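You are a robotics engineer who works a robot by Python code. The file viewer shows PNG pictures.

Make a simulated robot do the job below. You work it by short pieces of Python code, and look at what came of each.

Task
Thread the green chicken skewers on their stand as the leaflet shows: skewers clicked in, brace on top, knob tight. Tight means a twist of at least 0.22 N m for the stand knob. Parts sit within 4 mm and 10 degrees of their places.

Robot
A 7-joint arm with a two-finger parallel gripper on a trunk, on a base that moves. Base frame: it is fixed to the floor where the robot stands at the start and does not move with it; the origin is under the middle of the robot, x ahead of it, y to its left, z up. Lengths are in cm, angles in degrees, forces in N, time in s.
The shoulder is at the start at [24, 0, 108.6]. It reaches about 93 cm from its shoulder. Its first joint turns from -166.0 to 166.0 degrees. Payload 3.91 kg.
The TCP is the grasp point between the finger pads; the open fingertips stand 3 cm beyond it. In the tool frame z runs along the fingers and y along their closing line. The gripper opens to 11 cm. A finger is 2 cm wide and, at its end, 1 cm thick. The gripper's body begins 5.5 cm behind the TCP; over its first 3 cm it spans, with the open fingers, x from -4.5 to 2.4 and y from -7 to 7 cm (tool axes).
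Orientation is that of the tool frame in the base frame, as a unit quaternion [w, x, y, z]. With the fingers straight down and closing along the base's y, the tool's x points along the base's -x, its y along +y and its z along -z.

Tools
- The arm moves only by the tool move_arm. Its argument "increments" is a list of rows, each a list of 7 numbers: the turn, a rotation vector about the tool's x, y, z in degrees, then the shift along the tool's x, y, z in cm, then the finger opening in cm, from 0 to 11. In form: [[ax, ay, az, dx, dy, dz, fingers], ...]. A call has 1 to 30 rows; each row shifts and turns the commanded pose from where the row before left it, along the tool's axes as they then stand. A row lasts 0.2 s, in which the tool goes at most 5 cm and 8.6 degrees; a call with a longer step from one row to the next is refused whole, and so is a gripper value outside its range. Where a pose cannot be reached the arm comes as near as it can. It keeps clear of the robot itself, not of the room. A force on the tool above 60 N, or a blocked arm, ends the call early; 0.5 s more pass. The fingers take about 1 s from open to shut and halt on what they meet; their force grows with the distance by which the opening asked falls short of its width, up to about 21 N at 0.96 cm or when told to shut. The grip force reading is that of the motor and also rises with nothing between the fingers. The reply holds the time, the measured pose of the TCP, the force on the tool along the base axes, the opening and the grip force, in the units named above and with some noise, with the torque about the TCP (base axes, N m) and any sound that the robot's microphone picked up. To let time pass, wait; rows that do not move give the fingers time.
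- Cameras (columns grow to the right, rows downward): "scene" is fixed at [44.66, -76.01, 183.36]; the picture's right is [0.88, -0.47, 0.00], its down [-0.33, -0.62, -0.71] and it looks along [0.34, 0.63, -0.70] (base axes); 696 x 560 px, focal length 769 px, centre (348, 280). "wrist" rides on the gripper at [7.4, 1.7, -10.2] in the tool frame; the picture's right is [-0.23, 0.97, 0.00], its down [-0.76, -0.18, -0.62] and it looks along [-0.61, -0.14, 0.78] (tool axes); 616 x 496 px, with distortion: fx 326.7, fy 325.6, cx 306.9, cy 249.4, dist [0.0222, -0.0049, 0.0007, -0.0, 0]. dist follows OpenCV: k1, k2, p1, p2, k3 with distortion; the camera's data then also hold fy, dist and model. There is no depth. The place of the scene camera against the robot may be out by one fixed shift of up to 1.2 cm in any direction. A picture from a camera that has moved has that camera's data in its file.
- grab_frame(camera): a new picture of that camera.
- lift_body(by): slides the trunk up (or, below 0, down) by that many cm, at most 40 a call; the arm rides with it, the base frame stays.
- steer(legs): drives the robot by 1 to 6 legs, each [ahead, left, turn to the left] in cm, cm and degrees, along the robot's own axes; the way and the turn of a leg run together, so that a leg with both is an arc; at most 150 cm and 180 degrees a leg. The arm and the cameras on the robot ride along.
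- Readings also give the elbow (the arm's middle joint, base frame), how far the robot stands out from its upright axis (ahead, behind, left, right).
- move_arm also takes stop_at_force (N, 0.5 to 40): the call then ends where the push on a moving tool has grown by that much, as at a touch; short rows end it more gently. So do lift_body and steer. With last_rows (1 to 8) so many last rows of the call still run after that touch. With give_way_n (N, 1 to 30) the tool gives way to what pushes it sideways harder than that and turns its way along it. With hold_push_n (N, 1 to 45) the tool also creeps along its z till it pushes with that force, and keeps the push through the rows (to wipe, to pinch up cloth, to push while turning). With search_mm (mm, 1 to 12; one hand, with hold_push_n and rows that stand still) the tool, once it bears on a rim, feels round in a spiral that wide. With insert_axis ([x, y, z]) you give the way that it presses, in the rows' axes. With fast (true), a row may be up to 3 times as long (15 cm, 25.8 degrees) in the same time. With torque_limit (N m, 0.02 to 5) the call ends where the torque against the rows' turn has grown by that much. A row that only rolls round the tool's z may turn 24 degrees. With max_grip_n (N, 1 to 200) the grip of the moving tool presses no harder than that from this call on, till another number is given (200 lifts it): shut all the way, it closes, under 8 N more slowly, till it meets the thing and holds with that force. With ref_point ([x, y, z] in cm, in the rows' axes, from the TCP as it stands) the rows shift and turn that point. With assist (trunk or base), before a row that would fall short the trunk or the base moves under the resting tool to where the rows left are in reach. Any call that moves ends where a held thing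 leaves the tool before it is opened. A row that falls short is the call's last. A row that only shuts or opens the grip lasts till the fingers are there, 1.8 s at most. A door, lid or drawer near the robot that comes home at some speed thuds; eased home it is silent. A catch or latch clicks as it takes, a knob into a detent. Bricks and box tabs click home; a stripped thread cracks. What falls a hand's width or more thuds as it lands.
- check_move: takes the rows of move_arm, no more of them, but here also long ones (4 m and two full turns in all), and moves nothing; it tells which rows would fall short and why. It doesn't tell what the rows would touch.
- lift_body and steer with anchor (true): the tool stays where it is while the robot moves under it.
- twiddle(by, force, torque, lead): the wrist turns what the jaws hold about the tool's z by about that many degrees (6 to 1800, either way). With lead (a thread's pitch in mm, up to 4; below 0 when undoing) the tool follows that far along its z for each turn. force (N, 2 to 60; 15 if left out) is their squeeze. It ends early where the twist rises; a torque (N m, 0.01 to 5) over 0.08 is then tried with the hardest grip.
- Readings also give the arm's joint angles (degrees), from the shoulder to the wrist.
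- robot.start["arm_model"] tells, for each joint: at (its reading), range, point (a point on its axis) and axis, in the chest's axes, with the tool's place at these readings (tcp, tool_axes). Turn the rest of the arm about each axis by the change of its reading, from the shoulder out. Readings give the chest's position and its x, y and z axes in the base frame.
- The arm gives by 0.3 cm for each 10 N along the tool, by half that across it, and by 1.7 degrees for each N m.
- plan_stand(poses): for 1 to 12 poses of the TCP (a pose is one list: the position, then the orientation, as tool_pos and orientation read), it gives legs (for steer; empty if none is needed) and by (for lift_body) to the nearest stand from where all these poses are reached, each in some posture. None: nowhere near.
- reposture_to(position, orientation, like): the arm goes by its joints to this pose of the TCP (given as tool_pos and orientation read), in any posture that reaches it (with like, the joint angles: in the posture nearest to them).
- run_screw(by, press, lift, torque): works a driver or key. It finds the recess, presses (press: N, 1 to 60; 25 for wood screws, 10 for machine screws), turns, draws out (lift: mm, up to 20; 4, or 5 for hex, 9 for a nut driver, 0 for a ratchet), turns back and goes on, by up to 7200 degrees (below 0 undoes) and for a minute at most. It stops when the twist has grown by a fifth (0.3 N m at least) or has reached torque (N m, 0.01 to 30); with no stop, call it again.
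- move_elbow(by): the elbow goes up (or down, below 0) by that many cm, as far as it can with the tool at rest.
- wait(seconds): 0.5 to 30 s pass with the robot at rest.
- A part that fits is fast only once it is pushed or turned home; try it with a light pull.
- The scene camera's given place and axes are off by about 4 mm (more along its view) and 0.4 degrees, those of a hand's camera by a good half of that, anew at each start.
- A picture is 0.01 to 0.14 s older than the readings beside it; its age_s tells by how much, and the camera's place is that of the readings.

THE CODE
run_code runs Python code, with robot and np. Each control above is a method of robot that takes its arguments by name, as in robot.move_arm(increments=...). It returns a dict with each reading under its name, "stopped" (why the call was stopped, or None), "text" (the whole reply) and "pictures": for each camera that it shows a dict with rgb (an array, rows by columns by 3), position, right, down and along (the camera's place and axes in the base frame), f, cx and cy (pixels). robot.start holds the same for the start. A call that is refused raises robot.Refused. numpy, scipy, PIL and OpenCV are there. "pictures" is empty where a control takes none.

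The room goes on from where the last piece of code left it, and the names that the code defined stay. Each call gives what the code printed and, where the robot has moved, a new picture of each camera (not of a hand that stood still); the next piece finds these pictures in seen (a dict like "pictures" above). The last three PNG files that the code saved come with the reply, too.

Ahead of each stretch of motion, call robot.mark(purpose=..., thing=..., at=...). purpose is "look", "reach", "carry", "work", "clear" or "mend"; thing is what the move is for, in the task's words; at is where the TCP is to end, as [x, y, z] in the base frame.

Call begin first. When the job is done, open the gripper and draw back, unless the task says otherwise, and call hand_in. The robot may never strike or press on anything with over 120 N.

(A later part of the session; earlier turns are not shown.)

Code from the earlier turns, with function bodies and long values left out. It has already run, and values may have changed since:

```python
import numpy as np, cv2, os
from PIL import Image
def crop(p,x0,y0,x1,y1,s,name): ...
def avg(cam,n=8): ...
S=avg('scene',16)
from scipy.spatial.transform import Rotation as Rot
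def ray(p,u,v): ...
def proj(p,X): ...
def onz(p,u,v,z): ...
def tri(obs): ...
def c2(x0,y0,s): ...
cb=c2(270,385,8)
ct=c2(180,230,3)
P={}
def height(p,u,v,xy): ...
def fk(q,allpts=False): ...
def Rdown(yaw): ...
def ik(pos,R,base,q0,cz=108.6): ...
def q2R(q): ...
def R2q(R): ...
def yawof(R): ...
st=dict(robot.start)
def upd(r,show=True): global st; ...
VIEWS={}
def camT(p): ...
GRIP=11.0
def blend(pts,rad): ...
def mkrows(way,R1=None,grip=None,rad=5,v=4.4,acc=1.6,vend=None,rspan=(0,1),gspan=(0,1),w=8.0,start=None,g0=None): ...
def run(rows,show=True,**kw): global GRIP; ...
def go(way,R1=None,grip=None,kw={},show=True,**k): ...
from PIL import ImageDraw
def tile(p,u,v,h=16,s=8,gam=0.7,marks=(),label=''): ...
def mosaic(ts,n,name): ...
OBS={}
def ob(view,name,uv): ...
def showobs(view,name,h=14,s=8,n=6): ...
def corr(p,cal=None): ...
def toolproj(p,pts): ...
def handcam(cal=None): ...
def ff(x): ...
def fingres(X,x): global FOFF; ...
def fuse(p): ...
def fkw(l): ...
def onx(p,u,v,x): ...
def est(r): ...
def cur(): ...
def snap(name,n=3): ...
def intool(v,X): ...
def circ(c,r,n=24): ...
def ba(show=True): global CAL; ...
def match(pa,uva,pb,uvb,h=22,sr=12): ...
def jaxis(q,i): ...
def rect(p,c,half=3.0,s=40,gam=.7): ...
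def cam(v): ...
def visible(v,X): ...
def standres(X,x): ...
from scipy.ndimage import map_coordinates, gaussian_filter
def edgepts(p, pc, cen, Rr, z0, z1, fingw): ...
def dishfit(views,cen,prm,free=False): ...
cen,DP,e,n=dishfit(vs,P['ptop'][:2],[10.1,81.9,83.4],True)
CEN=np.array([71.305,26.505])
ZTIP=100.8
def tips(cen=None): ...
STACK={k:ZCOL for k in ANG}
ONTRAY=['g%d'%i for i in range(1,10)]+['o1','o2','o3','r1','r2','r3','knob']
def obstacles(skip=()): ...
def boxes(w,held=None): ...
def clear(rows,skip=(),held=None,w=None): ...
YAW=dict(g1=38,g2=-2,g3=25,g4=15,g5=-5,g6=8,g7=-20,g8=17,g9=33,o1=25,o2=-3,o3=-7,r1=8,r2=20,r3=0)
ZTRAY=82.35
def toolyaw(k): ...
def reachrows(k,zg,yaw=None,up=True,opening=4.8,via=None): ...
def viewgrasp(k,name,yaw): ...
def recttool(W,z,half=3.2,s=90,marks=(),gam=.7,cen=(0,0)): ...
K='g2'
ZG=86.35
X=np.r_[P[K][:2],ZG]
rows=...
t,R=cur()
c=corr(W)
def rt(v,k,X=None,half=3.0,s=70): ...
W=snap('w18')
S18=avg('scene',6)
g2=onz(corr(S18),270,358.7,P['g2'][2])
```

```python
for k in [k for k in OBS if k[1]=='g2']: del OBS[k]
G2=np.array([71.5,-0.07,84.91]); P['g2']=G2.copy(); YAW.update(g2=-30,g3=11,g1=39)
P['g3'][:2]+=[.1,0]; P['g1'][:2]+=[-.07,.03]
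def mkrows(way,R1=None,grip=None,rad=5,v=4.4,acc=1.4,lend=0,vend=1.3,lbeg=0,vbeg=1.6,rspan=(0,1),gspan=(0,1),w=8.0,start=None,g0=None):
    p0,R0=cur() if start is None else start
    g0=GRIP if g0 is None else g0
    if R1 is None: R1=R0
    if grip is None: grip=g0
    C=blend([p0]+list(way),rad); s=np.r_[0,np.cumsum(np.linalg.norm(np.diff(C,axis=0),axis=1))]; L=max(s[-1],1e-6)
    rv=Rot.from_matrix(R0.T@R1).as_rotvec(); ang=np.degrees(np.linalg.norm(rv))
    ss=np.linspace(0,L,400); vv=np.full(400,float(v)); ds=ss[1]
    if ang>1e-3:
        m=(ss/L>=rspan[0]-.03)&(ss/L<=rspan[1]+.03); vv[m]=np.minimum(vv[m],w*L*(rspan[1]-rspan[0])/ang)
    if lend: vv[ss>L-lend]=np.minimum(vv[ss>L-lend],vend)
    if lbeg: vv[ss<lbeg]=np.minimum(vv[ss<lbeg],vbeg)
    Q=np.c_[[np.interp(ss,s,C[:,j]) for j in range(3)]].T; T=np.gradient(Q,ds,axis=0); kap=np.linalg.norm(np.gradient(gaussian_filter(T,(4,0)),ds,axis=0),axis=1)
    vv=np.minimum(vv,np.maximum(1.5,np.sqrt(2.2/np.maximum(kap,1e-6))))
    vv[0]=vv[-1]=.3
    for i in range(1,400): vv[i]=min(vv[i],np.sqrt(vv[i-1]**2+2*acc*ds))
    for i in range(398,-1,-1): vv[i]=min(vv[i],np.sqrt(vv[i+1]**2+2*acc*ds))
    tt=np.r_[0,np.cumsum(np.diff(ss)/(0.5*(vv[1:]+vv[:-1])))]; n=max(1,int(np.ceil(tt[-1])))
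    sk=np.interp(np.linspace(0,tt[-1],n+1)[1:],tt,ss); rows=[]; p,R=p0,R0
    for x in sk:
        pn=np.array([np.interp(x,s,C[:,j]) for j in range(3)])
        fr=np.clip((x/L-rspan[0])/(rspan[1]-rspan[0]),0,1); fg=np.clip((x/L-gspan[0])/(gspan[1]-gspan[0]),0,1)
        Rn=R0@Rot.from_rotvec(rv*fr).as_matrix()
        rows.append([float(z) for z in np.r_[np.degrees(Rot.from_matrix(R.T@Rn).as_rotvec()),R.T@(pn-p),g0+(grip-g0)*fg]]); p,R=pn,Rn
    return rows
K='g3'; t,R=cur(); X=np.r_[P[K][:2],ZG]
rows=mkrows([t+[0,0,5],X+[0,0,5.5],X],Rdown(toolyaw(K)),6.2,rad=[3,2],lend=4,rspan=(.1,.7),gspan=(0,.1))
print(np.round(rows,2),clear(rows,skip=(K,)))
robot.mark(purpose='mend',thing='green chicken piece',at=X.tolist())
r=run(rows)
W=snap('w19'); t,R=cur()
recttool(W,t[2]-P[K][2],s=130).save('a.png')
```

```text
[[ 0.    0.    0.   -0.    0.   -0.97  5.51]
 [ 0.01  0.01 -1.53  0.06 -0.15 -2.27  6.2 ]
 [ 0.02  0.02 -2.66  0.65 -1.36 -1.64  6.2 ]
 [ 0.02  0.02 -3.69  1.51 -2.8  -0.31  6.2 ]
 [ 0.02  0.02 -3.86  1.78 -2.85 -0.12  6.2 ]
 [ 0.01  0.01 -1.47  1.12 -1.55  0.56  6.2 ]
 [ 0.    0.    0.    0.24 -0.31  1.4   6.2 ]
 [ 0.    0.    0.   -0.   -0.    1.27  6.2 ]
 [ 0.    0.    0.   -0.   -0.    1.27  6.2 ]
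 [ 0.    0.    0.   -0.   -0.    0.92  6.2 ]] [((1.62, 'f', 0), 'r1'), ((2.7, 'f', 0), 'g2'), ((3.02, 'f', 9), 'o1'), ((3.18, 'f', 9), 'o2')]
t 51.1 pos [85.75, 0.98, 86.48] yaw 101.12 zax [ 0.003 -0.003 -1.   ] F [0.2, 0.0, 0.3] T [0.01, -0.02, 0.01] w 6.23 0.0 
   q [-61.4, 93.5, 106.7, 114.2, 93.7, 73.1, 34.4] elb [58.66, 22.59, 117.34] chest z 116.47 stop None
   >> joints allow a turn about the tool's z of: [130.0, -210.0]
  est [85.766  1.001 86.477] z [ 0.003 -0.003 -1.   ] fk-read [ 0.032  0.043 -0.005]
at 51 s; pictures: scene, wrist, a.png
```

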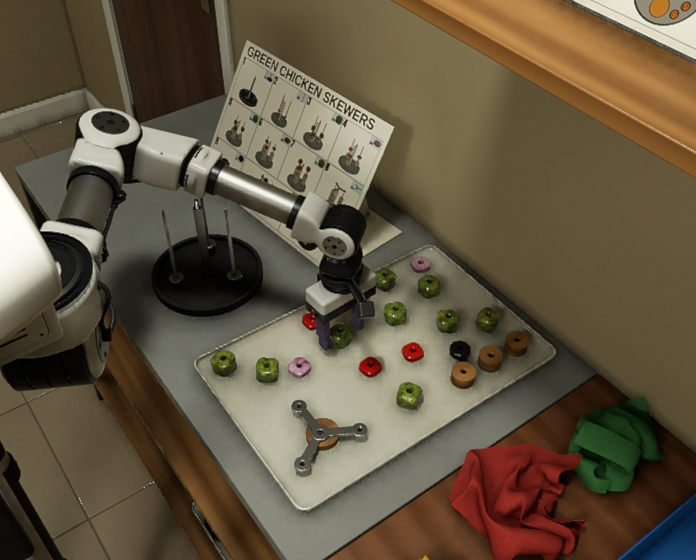

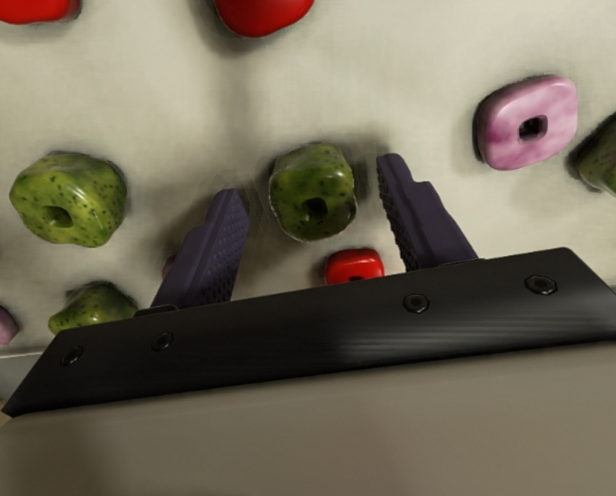

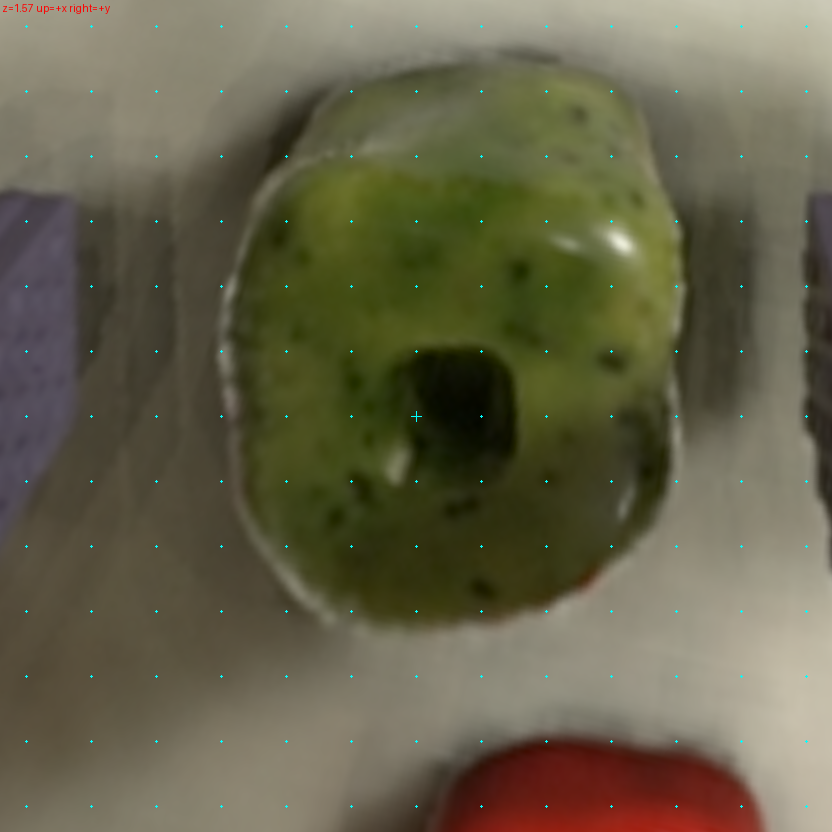

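```python
robot.mark(purpose='reach',thing='green chicken piece',at=X.tolist())
r=run([[0,0,0,0,0.24,0,4.6],[0,0,0,0,0,0,0]],max_grip_n=9)
W=snap('w20'); t,R=cur(); ZTOP=t[2]-P[K][2]; ZBOT=t[2]-ZTRAY
recttool(W,ZTOP,s=130).save('a.png')
```

```text
t 53.0 pos [85.55, 0.86, 86.5] yaw 101.12 zax [ 0.003 -0.003 -1.   ] F [0.4, 0.1, -0.6] T [0.0, -0.02, -0.02] w 3.55 8.0 
   q [-61.5, 93.5, 106.8, 114.5, 93.9, 73.0, 34.2] elb [58.88, 22.82, 117.72] chest z 116.47 stop None
   >> joints allow a turn about the tool's z of: [130.0, -210.0]
  est [85.607  0.914 86.459] z [ 0.004 -0.003 -1.   ] fk-read [ 0.113  0.107 -0.082]
at 53 s; pictures: scene, wrist, a.png
```

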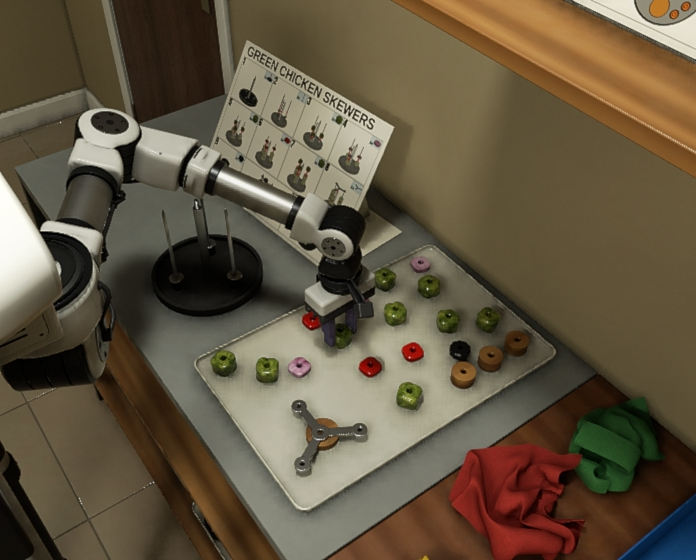

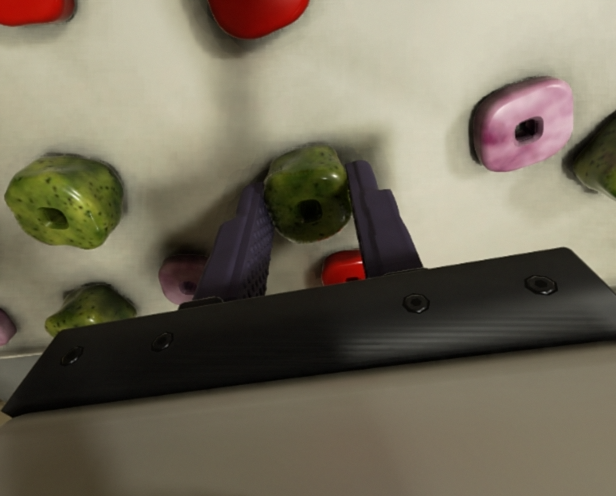

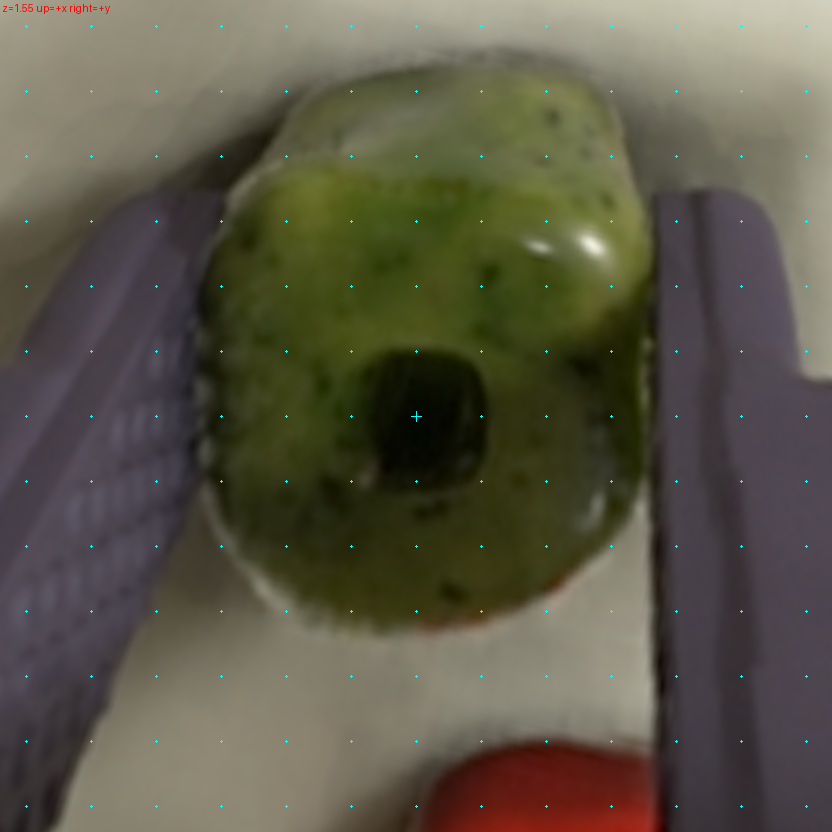

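```python
RP=Rdown(95.7)
def carryrows(k,hole,zbot,ztop,Rp=None,hover=.7):
    t,R=cur(); Rp=RP if Rp is None else Rp
    T=tips()[k]; X=T+[0,0,hover]-Rp@np.array([hole[0],hole[1],zbot]); zc=ZTIP+zbot+1.7
    d=X[:2]-t[:2]; L=np.linalg.norm(d); d/=L
    s=min([(q[:2]-t[:2])@d for q in list(tips().values())+[np.r_[CEN,0]] if abs(np.cross(np.r_[d,0],np.r_[q[:2]-t[:2],0])[2])<6.5])
    way=[t+[0,0,6.0],np.r_[t[:2]+d*(s-6.5),zc],np.r_[X[:2]-d*1.5,zc],X]
    return mkrows(way,Rp,0,rad=[3.5,4,1.5],lbeg=1.0,rspan=(.15,.85),lend=1.0),X
def aim(k,name,hole,zbot,ztop):
    global CEN,AIM
    W=snap(name); t,R=cur(); c=corr(W)
    cen,_,e,n=dishfit([(W,c,(195,425,135))],CEN,DP); T=tips(cen)[k]; tt=R.T@(T-t)
    hb=np.array([hole[0],hole[1],zbot]); dw=T-(t+R@hb); AIM=dict(cen=cen,dw=dw,k=k)
    print('dish',cen,'vs',CEN,'err %.3f n %d'%(e,n),'tip in tool',tt,'hole',hole,'world correction',dw)
    mk=[proj(c,np.array([np.r_[q[:2],z] for z in np.linspace(STACK[kk],ZTIP,8)])) for kk,q in tips(cen).items()]+[proj(c,circ(np.r_[cen,100.35],.3,8))]
    mk+=[proj(c,circ(np.r_[cen,DP[2]],DP[0],48))]
    I=Image.fromarray((255*(W['rgbf'][:320]/255)**.6).astype(np.uint8)).resize((1232,640),Image.BICUBIC); d=ImageDraw.Draw(I)
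    for m in mk:
        for u,v in m: d.ellipse([2*u-1,2*v-1,2*u+1,2*v+1],fill=(0,255,255))
    J=recttool(W,ztop,s=100,marks=[hole]); M=Image.new('RGB',(1872,640)); M.paste(I,(0,0)); M.paste(J,(1232,0)); M.save('a.png')
HOLE=np.array([-.03,.03]); SK='k3'; ONTRAY.remove(K)
rows,X=carryrows(SK,HOLE,ZBOT,ZTOP); cl=clear(rows,skip=(SK,),held=(2.0,ZTOP,ZBOT),w=3.6); print(len(rows),cl)
assert cl[0][0][0]>.6
robot.mark(purpose='carry',thing='green chicken piece',at=[X[0],X[1],96.2])
r=run(rows)
aim(SK,'w21',HOLE,ZBOT,ZTOP)
```

```text
14 [((1.45, 'held', 9), 'k2'), ((2.43, 'held', 0), 'r1'), ((2.5, 'f', 13), 'tipk3'), ((2.85, 'held', 12), 'post')]
t 56.3 pos [73.64, 31.95, 105.67] yaw 96.00 zax [-0.003 -0.003 -1.   ] F [-0.2, -0.7, -0.5] T [-0.03, -0.04, -0.02] w 3.55 8.1 
   q [-95.4, 102.1, 86.9, 97.7, 77.3, 91.5, 89.6] elb [37.99, 25.21, 124.42] chest z 116.83 stop None
   >> joints allow a turn about the tool's z of: [80.0, -130.0]
  est [ 73.624  31.891 105.608] z [-0.002 -0.004 -1.   ] fk-read [-0.032 -0.119 -0.123]
dish [71.317 26.462] vs [71.305 26.505] err 0.007 n 48 tip in tool [-0.042 -0.178  4.808] hole [-0.03  0.03] world correction [ 0.204  0.031 -0.699]
at 56 s; pictures: scene, wrist, a.png
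```

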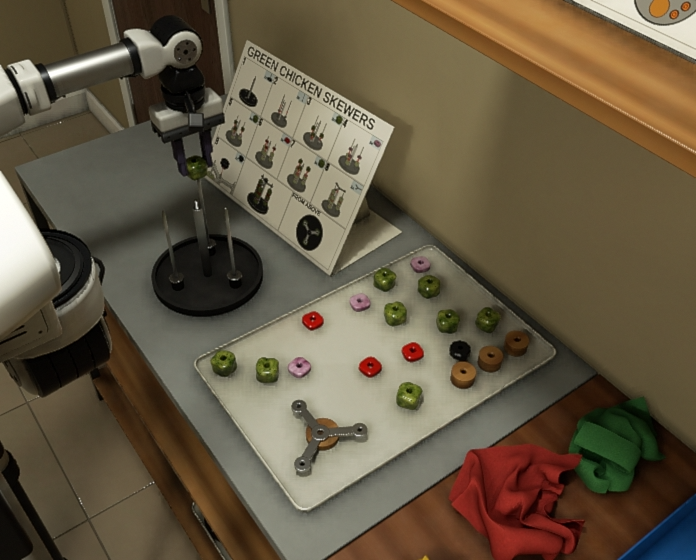

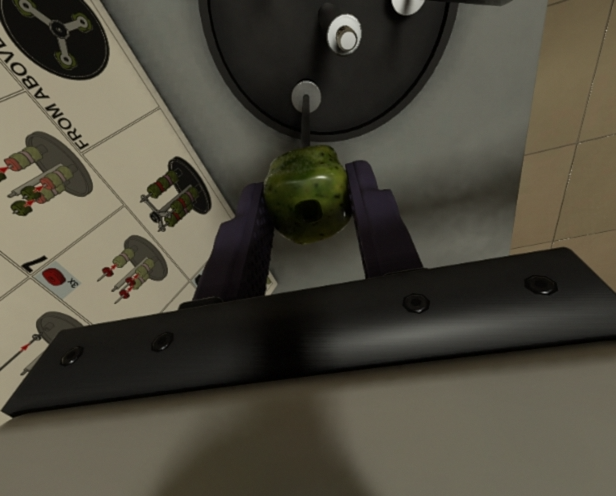

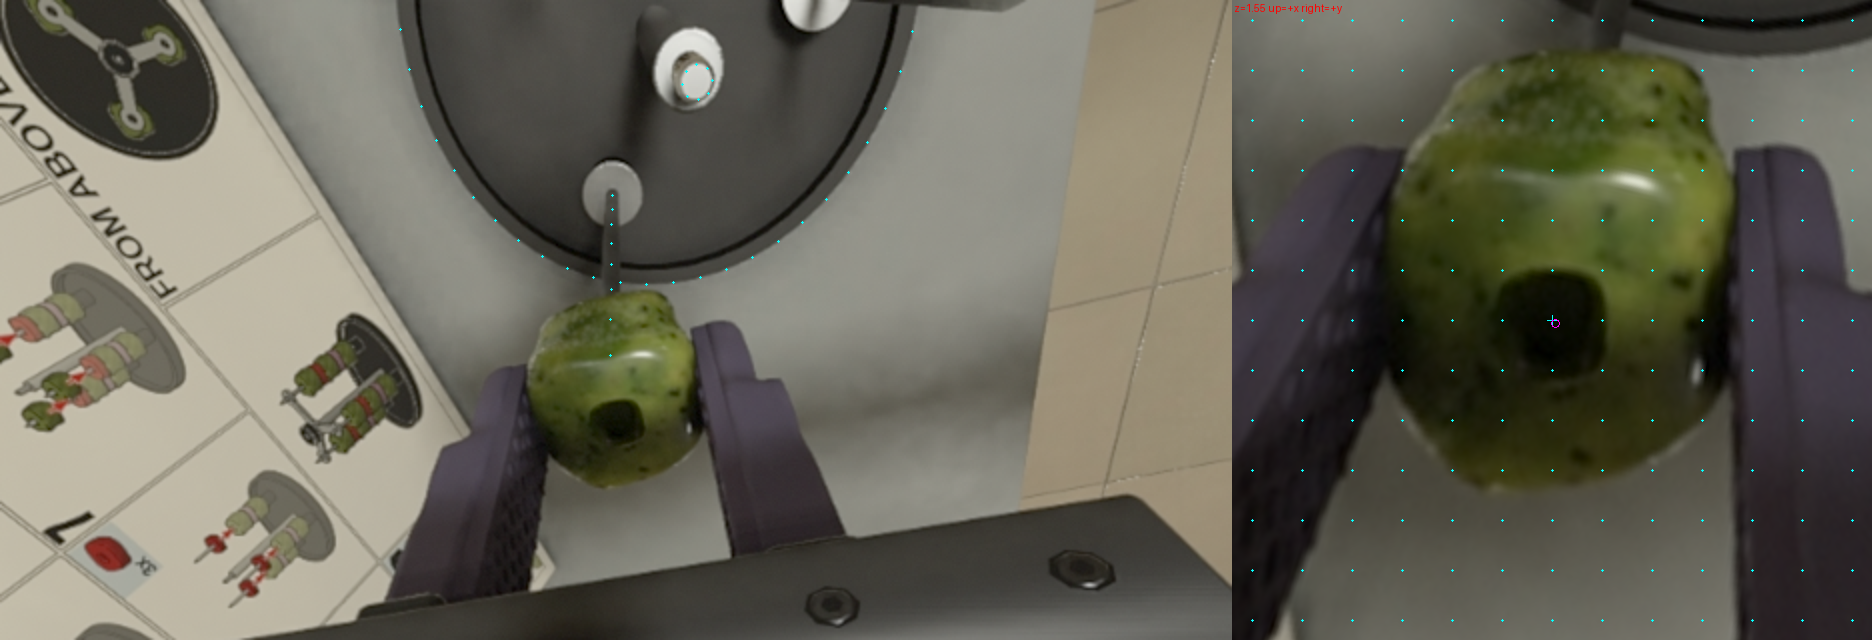

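```python
def thread(zend,stop=5):
    t,R=cur(); dw=AIM['dw']; D=t[2]-zend
    rows=[[0,0,0,*(R.T@[dw[0],dw[1],-.25]),0]]; n=int(np.ceil((D-.25)/.5))
    rows+=[[0,0,0,*(R.T@[0,0,-(D-.25)/n]),0]]*n
    return run([[float(x) for x in r] for r in rows],stop_at_force=stop)
r=thread(96.25)
W=snap('w22'); t,R=cur()
recttool(W,ZTOP,s=100).save('a.png')
```

```text
t 60.8 pos [73.87, 31.98, 96.21] yaw 96.00 zax [-0.003 -0.003 -1.   ] F [0.4, 0.8, -0.2] T [0.01, 0.01, -0.03] w 3.55 8.4 
   q [-94.7, 95.6, 94.8, 99.1, 85.0, 84.5, 88.5] elb [38.4, 25.74, 119.89] chest z 116.83 stop None
   >> joints allow a turn about the tool's z of: [80.0, -260.0]
  est [73.875 31.962 96.196] z [-0.002 -0.003 -1.   ] fk-read [ 0.011 -0.037 -0.028]
at 61 s; pictures: scene, wrist, a.png
```

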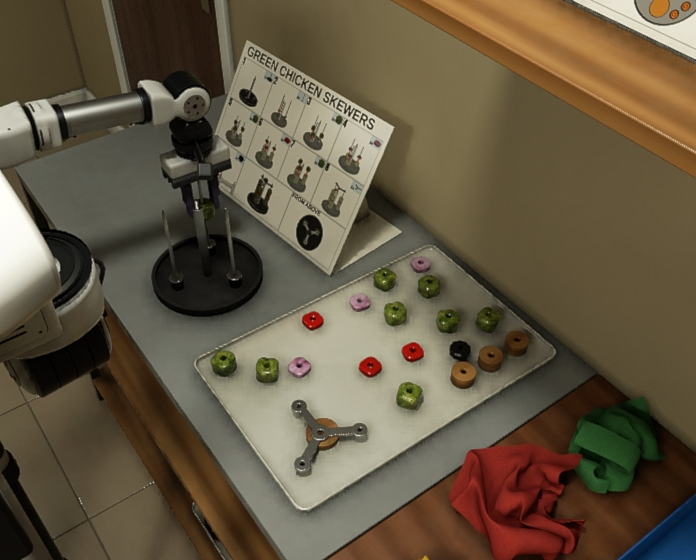

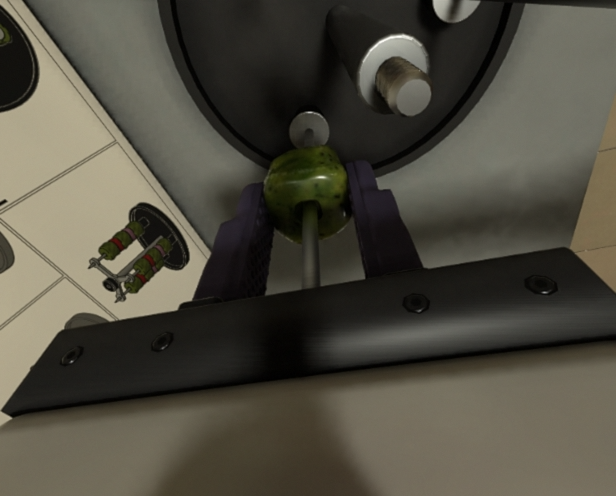

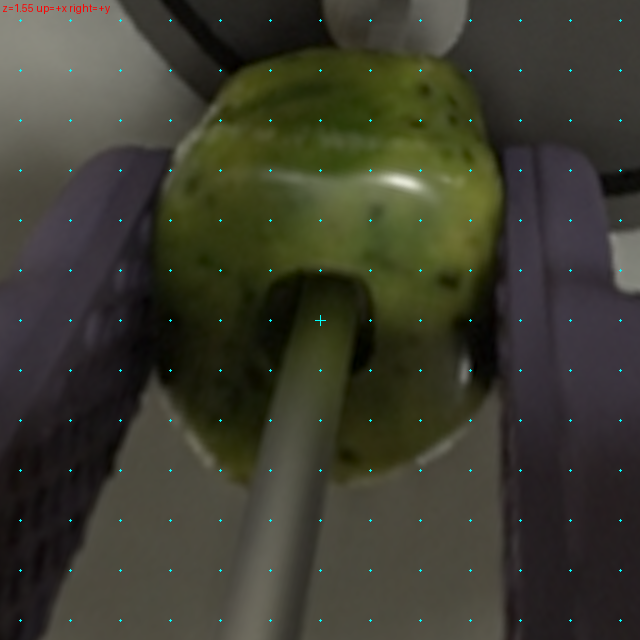

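```python
robot.mark(purpose='clear',thing='green chicken piece',at=[73.8,32,105.5])
r=run([[0,0,0,0,0,0,4.5]])
W=snap('w23'); S23=avg('scene',4)
mosaic([tile(W,308,150,h=70,s=5,gam=.6),tile(S23,207,250,h=50,s=7,gam=.6)],2,'a.png')
```

```text
t 61.5 pos [73.87, 31.99, 96.18] yaw 96.00 zax [-0.003 -0.003 -1.   ] F [0.5, 0.0, 0.7] T [0.01, 0.05, -0.03] w 4.54 0.1 
   q [-94.7, 95.6, 94.8, 99.1, 85.1, 84.5, 88.5] elb [38.4, 25.74, 119.89] chest z 116.83 stop None
   >> mean force: [-0.03, -0.06, -0.13]
   >> joints allow a turn about the tool's z of: [80.0, -260.0]
  est [73.874 31.984 96.181] z [-0.002 -0.002 -1.   ] fk-read [ 0.008 -0.011  0.002]
at 62 s; pictures: scene, wrist, a.png
```

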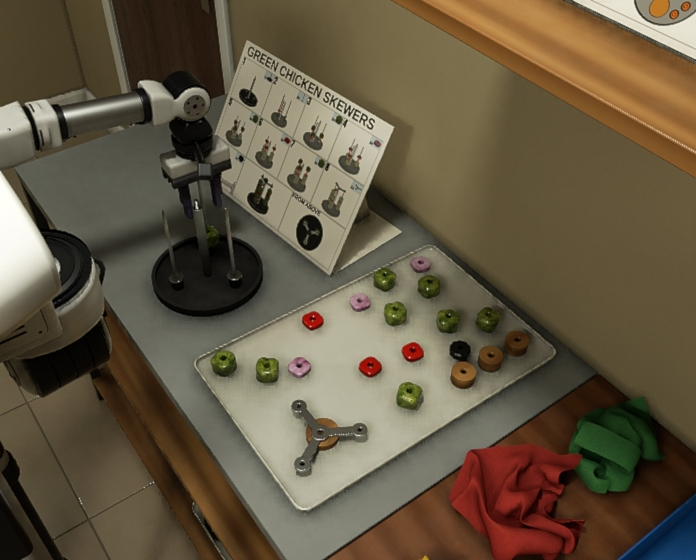

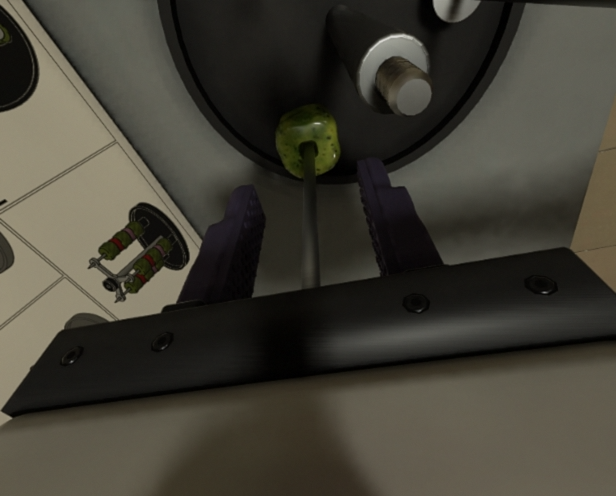

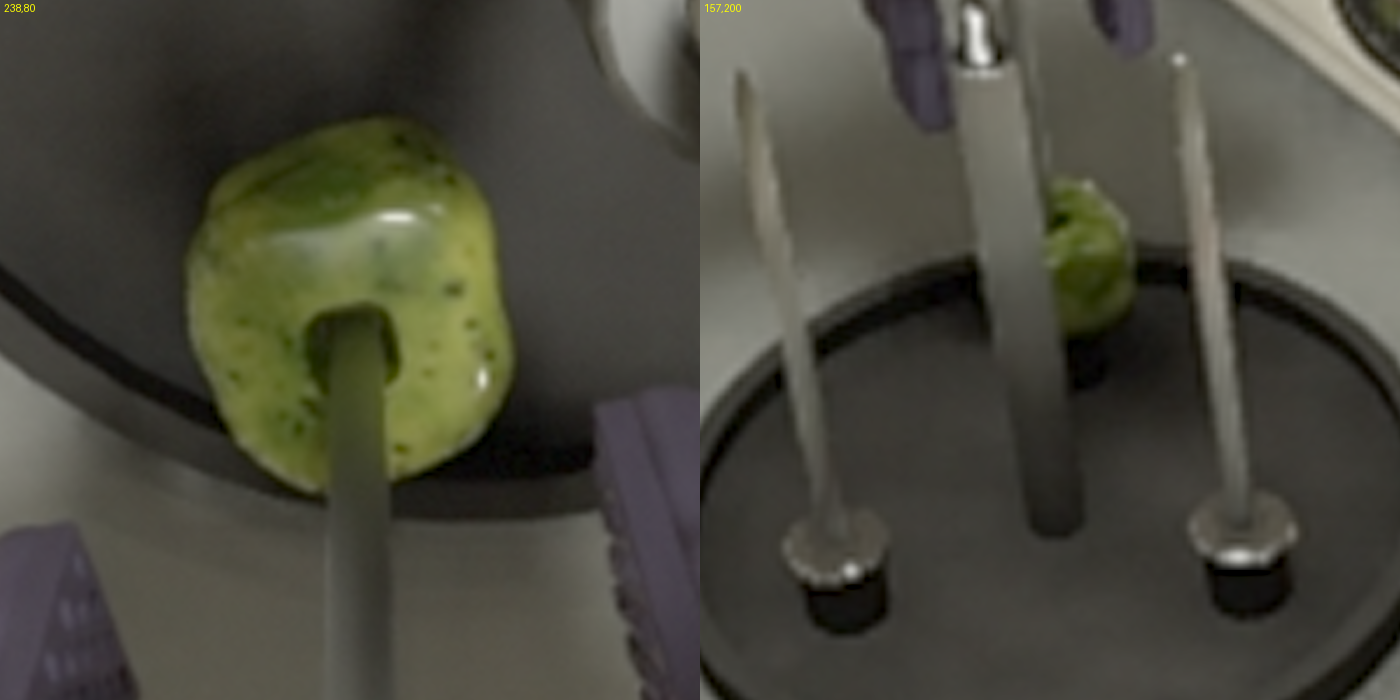

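```python
print('top of piece',height(corr(W),308.4,150.4,tips()['k3']))
cw=c2(290,130,4)
ra=tri([(cam('w0'),*cw(76,445)),(cam('S'),*cb(275,995))]); rb=tri([(cam('w0'),*cw(1160,128)),(cam('S'),*ct(47,398))]); print(ra,rb)
zr=83.2
print('front rim',[onz(cam('S'),*ct(*q),zr).round(1) for q in [(60,425),(200,620),(350,825)]],'left rim',[onz(cam('S'),*ct(*q),zr).round(1) for q in [(70,382),(400,214),(730,52)]])
STACK['k3']=87.6
def reachrows(k,zg,yaw=None,opening=6.2,via=None,zup=105.3):
    t,R=cur(); yaw=toolyaw(k) if yaw is None else yaw
    X=np.r_[P[k][:2],zg]; way=[np.r_[t[:2],zup+.6]]; rad=[2.0]
    d=X[:2]-t[:2]; L=np.linalg.norm(d); d/=L
    s=max([(q[:2]-t[:2])@d for q in list(tips().values())+[np.r_[CEN,0]] if abs(np.cross(np.r_[d,0],np.r_[q[:2]-t[:2],0])[2])<6.5]+[0])
    way.append(np.r_[t[:2]+d*min(s+5.5,L-3),zup]); rad.append(3.0)
    if via is not None: way.append(via); rad.append(4.)
    way+= [X+[0,0,7.0],X]; rad.append(3.0)
    Lt=np.linalg.norm(np.diff([t]+way,axis=0),axis=1).sum(); f0=(zup-t[2])/Lt
    return mkrows(way,Rdown(yaw),opening,rad=rad,rspan=(f0*.95,1-6.5/Lt),gspan=(f0*.9,f0+3/Lt),lend=3.5),X
K='g1'
rows,X=reachrows(K,86.45,opening=5.8); cl=clear(rows,skip=(K,SK)); print(len(rows),cl,robot.check_move(increments=rows)['text'])
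```

```text
top of piece [73.858 31.964 88.016]
(array([ 66.197, -24.84 ,  82.552]), [0.016, 0.016]) (array([61.928,  7.786, 82.66 ]), [0.123, 0.123])
front rim [array([61.8,  5. , 83.2]), array([ 63.6, -10.2,  83.2]), array([ 65.4, -24.1,  83.2])] left rim [array([63.3,  7.7, 83.2]), array([85.3, 10.7, 83.2]), array([110.4,  13.8,  83.2])]
17 [((1.2, 'body', 0), 'tipk3'), ((1.25, 'f', 7), 'k2'), ((2.79, 'f', 6), 'k1'), ((2.84, 'f', 5), 'post')] every row is in reach
at 62 s; pictures: scene, wrist
```

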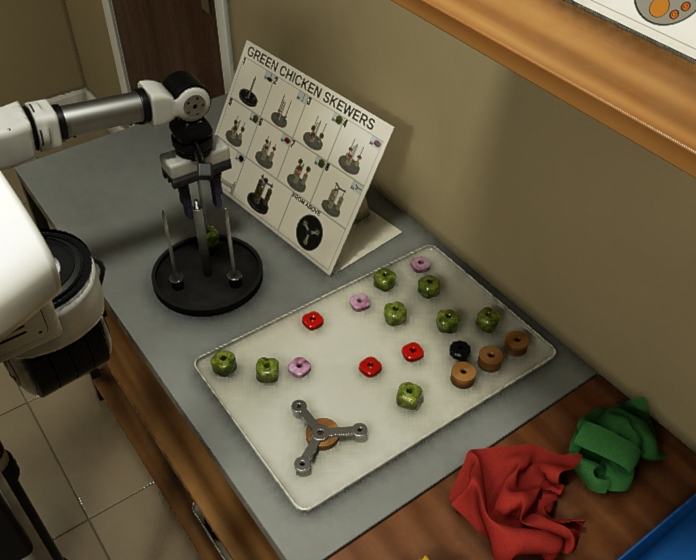

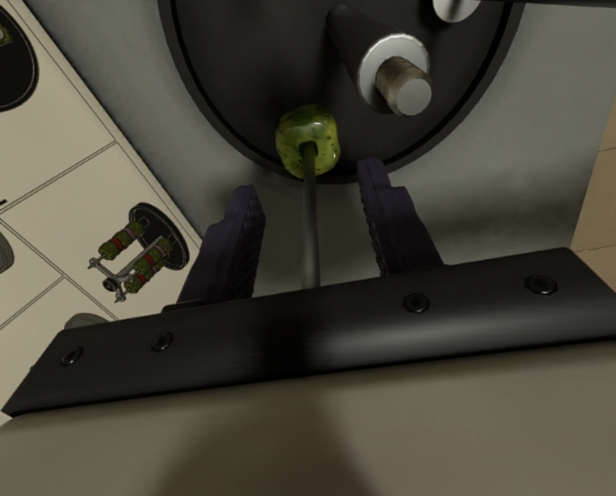

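```python
ZTRAY=82.05; STACK['k3']=88.0
robot.mark(purpose='reach',thing='green chicken piece',at=X.tolist())
r=run(rows)
W=snap('w24'); t,R=cur()
recttool(W,t[2]-P[K][2],s=130).save('a.png')
```

```text
t 65.3 pos [65.72, 4.57, 86.39] yaw 128.56 zax [-0.001  0.007 -1.   ] F [0.6, -0.4, -1.0] T [0.0, 0.0, -0.02] w 5.87 0.0 
   q [-92.6, 96.7, 113.0, 144.8, 105.6, 71.7, 6.2] elb [39.27, 25.99, 119.42] chest z 116.4 stop None
   >> joints allow a turn about the tool's z of: [170.0, -190.0]
  est [65.701  4.594 86.305] z [-0.001  0.007 -1.   ] fk-read [-0.038  0.048 -0.169]
at 65 s; pictures: scene, wrist, a.png
```

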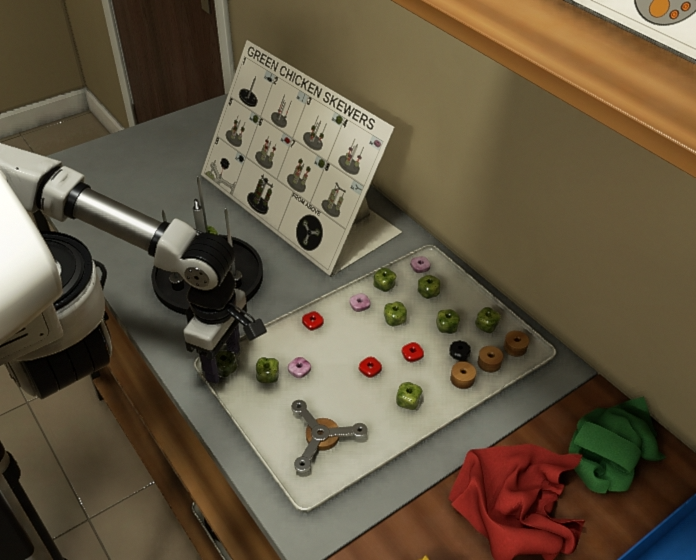

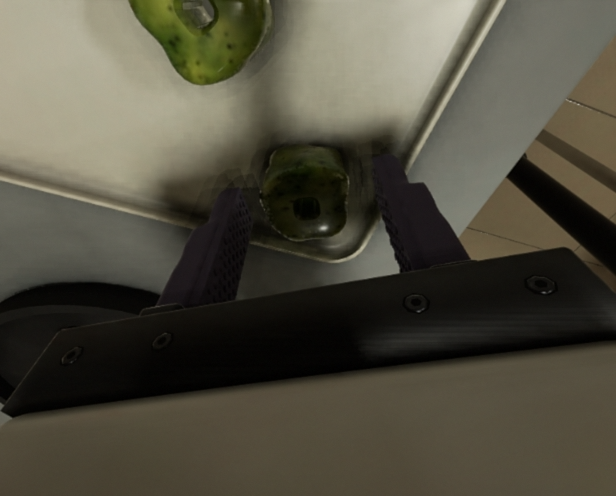

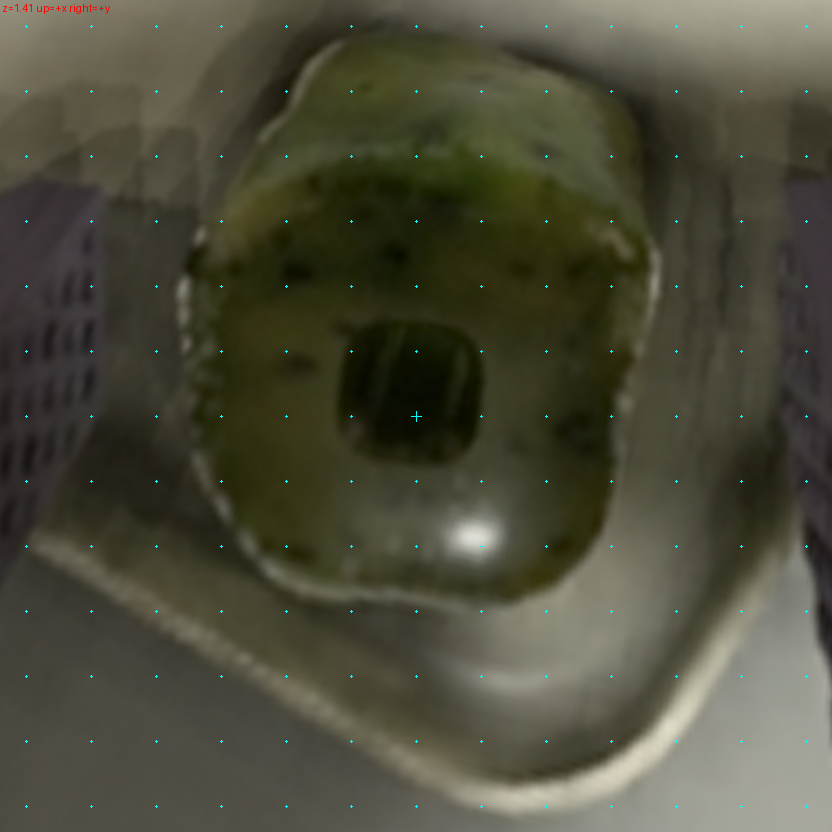

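```python
NV=[25]
def nv(): NV[0]+=1; return 'w%d'%NV[0]
def findhole(W,z):
    hc=handcam(); s=40; half=1.6; n=int(2*half*s); a=(np.arange(n)+.5)/s-half; Y,X=np.meshgrid(a,-a)
    uv=proj(hc,np.c_[X.ravel(),Y.ravel(),np.full(n*n,z)]).reshape(n,n,2).astype(np.float32)-.5
    t=cv2.remap(W['rgbf'].astype(np.float32),uv[...,0],uv[...,1],cv2.INTER_CUBIC); g=np.log(np.clip(t[...,:2].mean(2),0,None)+6)
    b=(np.arange(61)-30)/s; YY,XX=np.meshgrid(b,b); q=(np.abs(XX)**3.5+np.abs(YY)**3.5)**(1/3.5)
    T=((q>.58)&(q<.72))/((q>.58)&(q<.72)).sum()-((q>.36)&(q<.52))/((q>.36)&(q<.52)).sum()
    m=cv2.filter2D(g,-1,T.astype(np.float32)); m[(np.abs(X)>.7)|(np.abs(Y)>.35)]=-9; i=np.unravel_index(np.argmax(m),m.shape)
    return np.array([X[i],Y[i]]),m[i]
def gripcarry(dx,dy,sk,thing,dyaw=0,dz=0,zend=96.25):
    global HOLE,ZTOP,ZBOT,SK
    robot.mark(purpose='reach',thing=thing,at=cur()[0].tolist())
    run([[0,0,dyaw,dx,dy,dz,4.6],[0,0,0,0,0,0,0]],max_grip_n=9)
    assert 3.0<st['grip_width']<3.9 and st['finger_force']>5
    W=snap(nv()); t,R=cur(); ZTOP=t[2]-P[K][2]; ZBOT=t[2]-ZTRAY; SK=sk
    HOLE,sc=findhole(W,ZTOP); print('hole',HOLE,sc,'ztop',ZTOP,'zbot',ZBOT); recttool(W,ZTOP,s=100,marks=[HOLE]).save('g.png')
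    if K in ONTRAY: ONTRAY.remove(K)
    rows,X=carryrows(SK,HOLE,ZBOT,ZTOP); cl=clear(rows,skip=(SK,),held=(2.0,ZTOP,ZBOT),w=3.6); ck=robot.check_move(increments=rows)['text']; print(len(rows),cl,ck)
    assert cl[0][0][0]>.5 and 'every row' in ck
    robot.mark(purpose='carry',thing=thing,at=[float(X[0]),float(X[1]),zend])
    run(rows)
    assert st['stopped'] is None
    Wn=avg('wrist',2); h2,sc=findhole(Wn,ZTOP); print('hole now',h2,sc)
    aim(SK,nv(),HOLE,ZBOT,ZTOP)
print(findhole(VIEWS['w20'],1.55),findhole(VIEWS['w21'],1.55),findhole(W,1.41))
gripcarry(.15,-.05,'k1','green chicken piece')
```

```text
(array([-0.037,  0.037]), np.float32(0.7878268)) (array([-0.062, -0.013]), np.float32(0.93044215)) (array([ 0.188, -0.038]), np.float32(0.81329495))
t 67.3 pos [65.91, 4.49, 86.34] yaw 129.07 zax [ 0.001  0.006 -1.   ] F [0.0, -0.1, -0.3] T [-0.02, -0.03, -0.01] w 3.53 8.3 
   q [-92.2, 96.6, 112.8, 144.7, 105.4, 71.9, 5.5] elb [39.63, 25.96, 119.09] chest z 116.4 stop None
   >> joints allow a turn about the tool's z of: [170.0, -190.0]
  est [65.875  4.488 86.31 ] z [-0.     0.007 -1.   ] fk-read [-0.069 -0.004 -0.06 ]
hole [0.013 0.012] 0.86350614 ztop 1.4103064589967431 zbot 4.260016645585765
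11 [((2.62, 'f', 10), 'tipk1'), ((3.1, 'held', 0), 'g2'), ((3.8, 'held', 10), 'post'), ((6.46, 'body', 4), 'k2')] every row is in reach
t 70.0 pos [65.31, 26.0, 105.92] yaw 95.75 zax [ 0.003 -0.005 -1.   ] F [-0.1, 0.3, -0.3] T [0.02, 0.03, -0.01] w 3.52 7.9 
   q [-110.5, 103.8, 82.7, 117.2, 74.0, 89.8, 84.9] elb [29.22, 22.36, 125.53] chest z 116.4 stop None
   >> joints allow a turn about the tool's z of: [90.0, -70.0]
hole now [-0.012  0.012] 1.0639555
  est [ 65.316  26.021 105.836] z [ 0.004 -0.006 -1.   ] fk-read [ 0.012  0.043 -0.167]
dish [71.296 26.506] vs [71.305 26.505] err 0.008 n 50 tip in tool [0.078 0.017 5.037] hole [0.013 0.012] world correction [ 0.005 -0.07  -0.777]
at 70 s; pictures: scene, wrist, g.png, a.png
```

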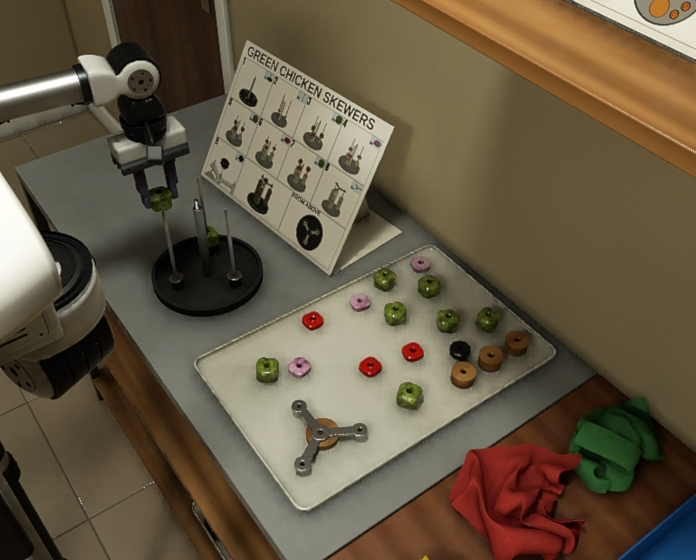

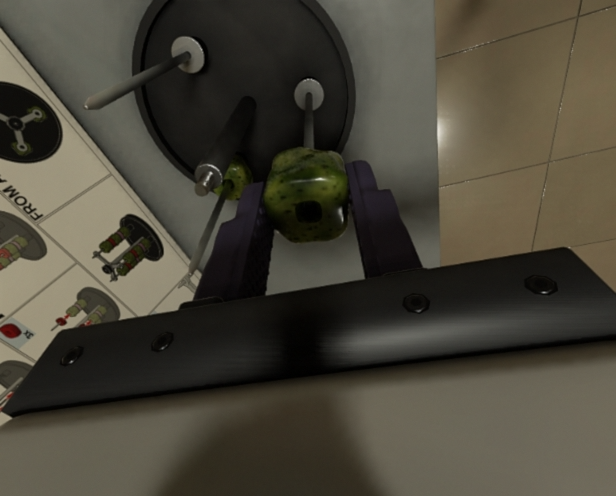

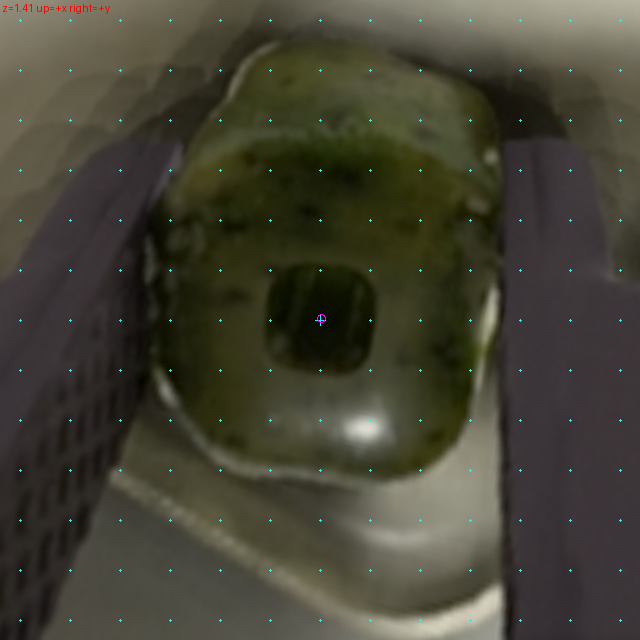

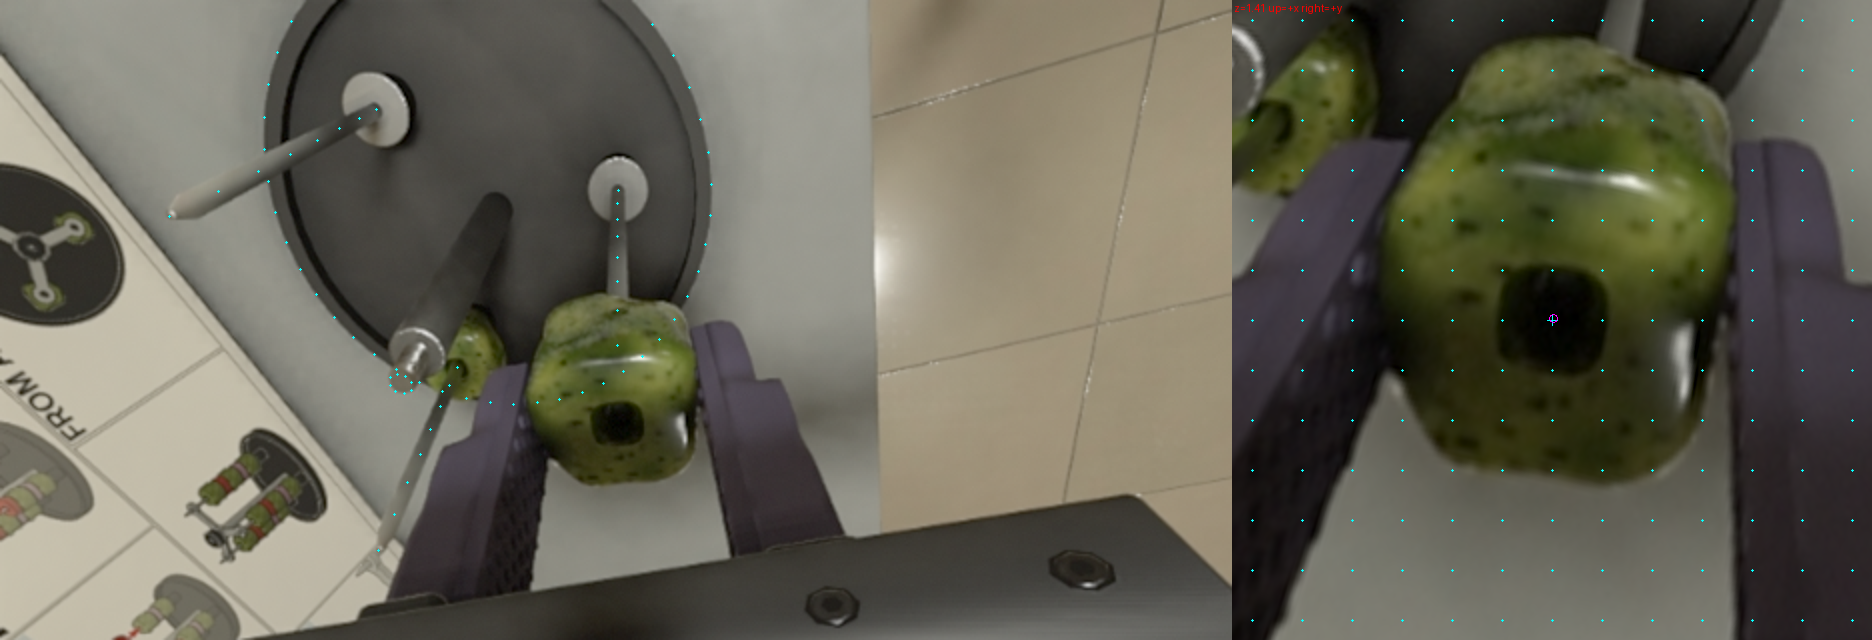

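```python
def place(zend,thing,h,stop=5):
    r=thread(zend,stop)
    t,R=cur()
    if r['stopped'] is not None and t[2]>zend+.9: raise RuntimeError('stopped early')
    robot.mark(purpose='clear',thing=thing,at=[float(t[0]),float(t[1]),105.5])
    run([[0,0,0,0,0,0,4.5]])
    W=snap(nv()); STACK[SK]+=h
    c=corr(W); T=tips(AIM['cen'])[SK]
    tile(W,308,185,h=95,s=4,gam=.6,marks=[proj(c,circ(np.r_[T[:2],STACK[SK]],.55,12))]).save('p.png')
def reach(k,zg,thing,**kw):
    global K
    K=k; rows,X=reachrows(k,zg,**kw); cl=clear(rows,skip=(k,SK)); ck=robot.check_move(increments=rows)['text']; print(len(rows),cl,ck)
    assert cl[0][0][0]>.55 and 'every row' in ck
    robot.mark(purpose='reach',thing=thing,at=X.tolist())
    run(rows)
    W=snap(nv()); t,R=cur(); h,sc=findhole(W,t[2]-P[K][2]); print('hole',h,sc)
    recttool(W,t[2]-P[K][2],s=120,marks=[h]).save('a.png')
STACK['k1']=STACK['k2']=85.05
GR='green chicken piece'
place(96.25,GR,2.95)
reach('g5',86.35,GR)
```

```text
t 74.4 pos [65.39, 26.14, 96.2] yaw 95.84 zax [ 0.003 -0.005 -1.   ] F [-0.4, -0.7, -0.7] T [0.01, 0.0, -0.01] w 3.52 8.1 
   q [-109.6, 97.5, 93.9, 119.5, 85.0, 82.7, 83.1] elb [29.32, 23.37, 121.11] chest z 116.4 stop None
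   >> joints allow a turn about the tool's z of: [90.0, -250.0]
t 75.2 pos [65.4, 26.14, 96.2] yaw 95.75 zax [ 0.003 -0.005 -1.   ] F [0.2, 0.6, -0.6] T [0.0, 0.03, 0.02] w 4.55 0.0 
   q [-109.6, 97.5, 93.9, 119.5, 85.0, 82.7, 83.1] elb [29.32, 23.37, 121.11] chest z 116.4 stop None
   >> mean force: [0.07, -0.01, -0.45]
   >> joints allow a turn about the tool's z of: [90.0, -250.0]
  est [65.351 26.102 96.137] z [ 0.004 -0.006 -1.   ] fk-read [-0.098 -0.075 -0.125]
19 [((1.1, 'f', 0), 'post'), ((1.17, 'body', 0), 'tipk1'), ((1.47, 'f', 6), 'k2'), ((2.05, 'body', 0), 'k3')] every row is in reach
t 79.4 pos [96.39, 0.69, 86.48] yaw 84.57 zax [ 0.     0.006 -1.   ] F [-0.1, 0.0, 0.3] T [0.02, -0.02, 0.01] w 6.16 0.1 
   q [-47.5, 91.4, 105.4, 91.6, 89.2, 74.8, 59.8] elb [66.03, 17.91, 116.23] chest z 116.4 stop None
   >> joints allow a turn about the tool's z of: [110.0, -230.0]
  est [96.39  0.69 86.48] z [-0.001  0.005 -1.   ] fk-read [-0.055  0.116 -0.306]
hole [-0.237 -0.088] 0.6574965
at 79 s; pictures: scene, wrist, p.png, a.png
```

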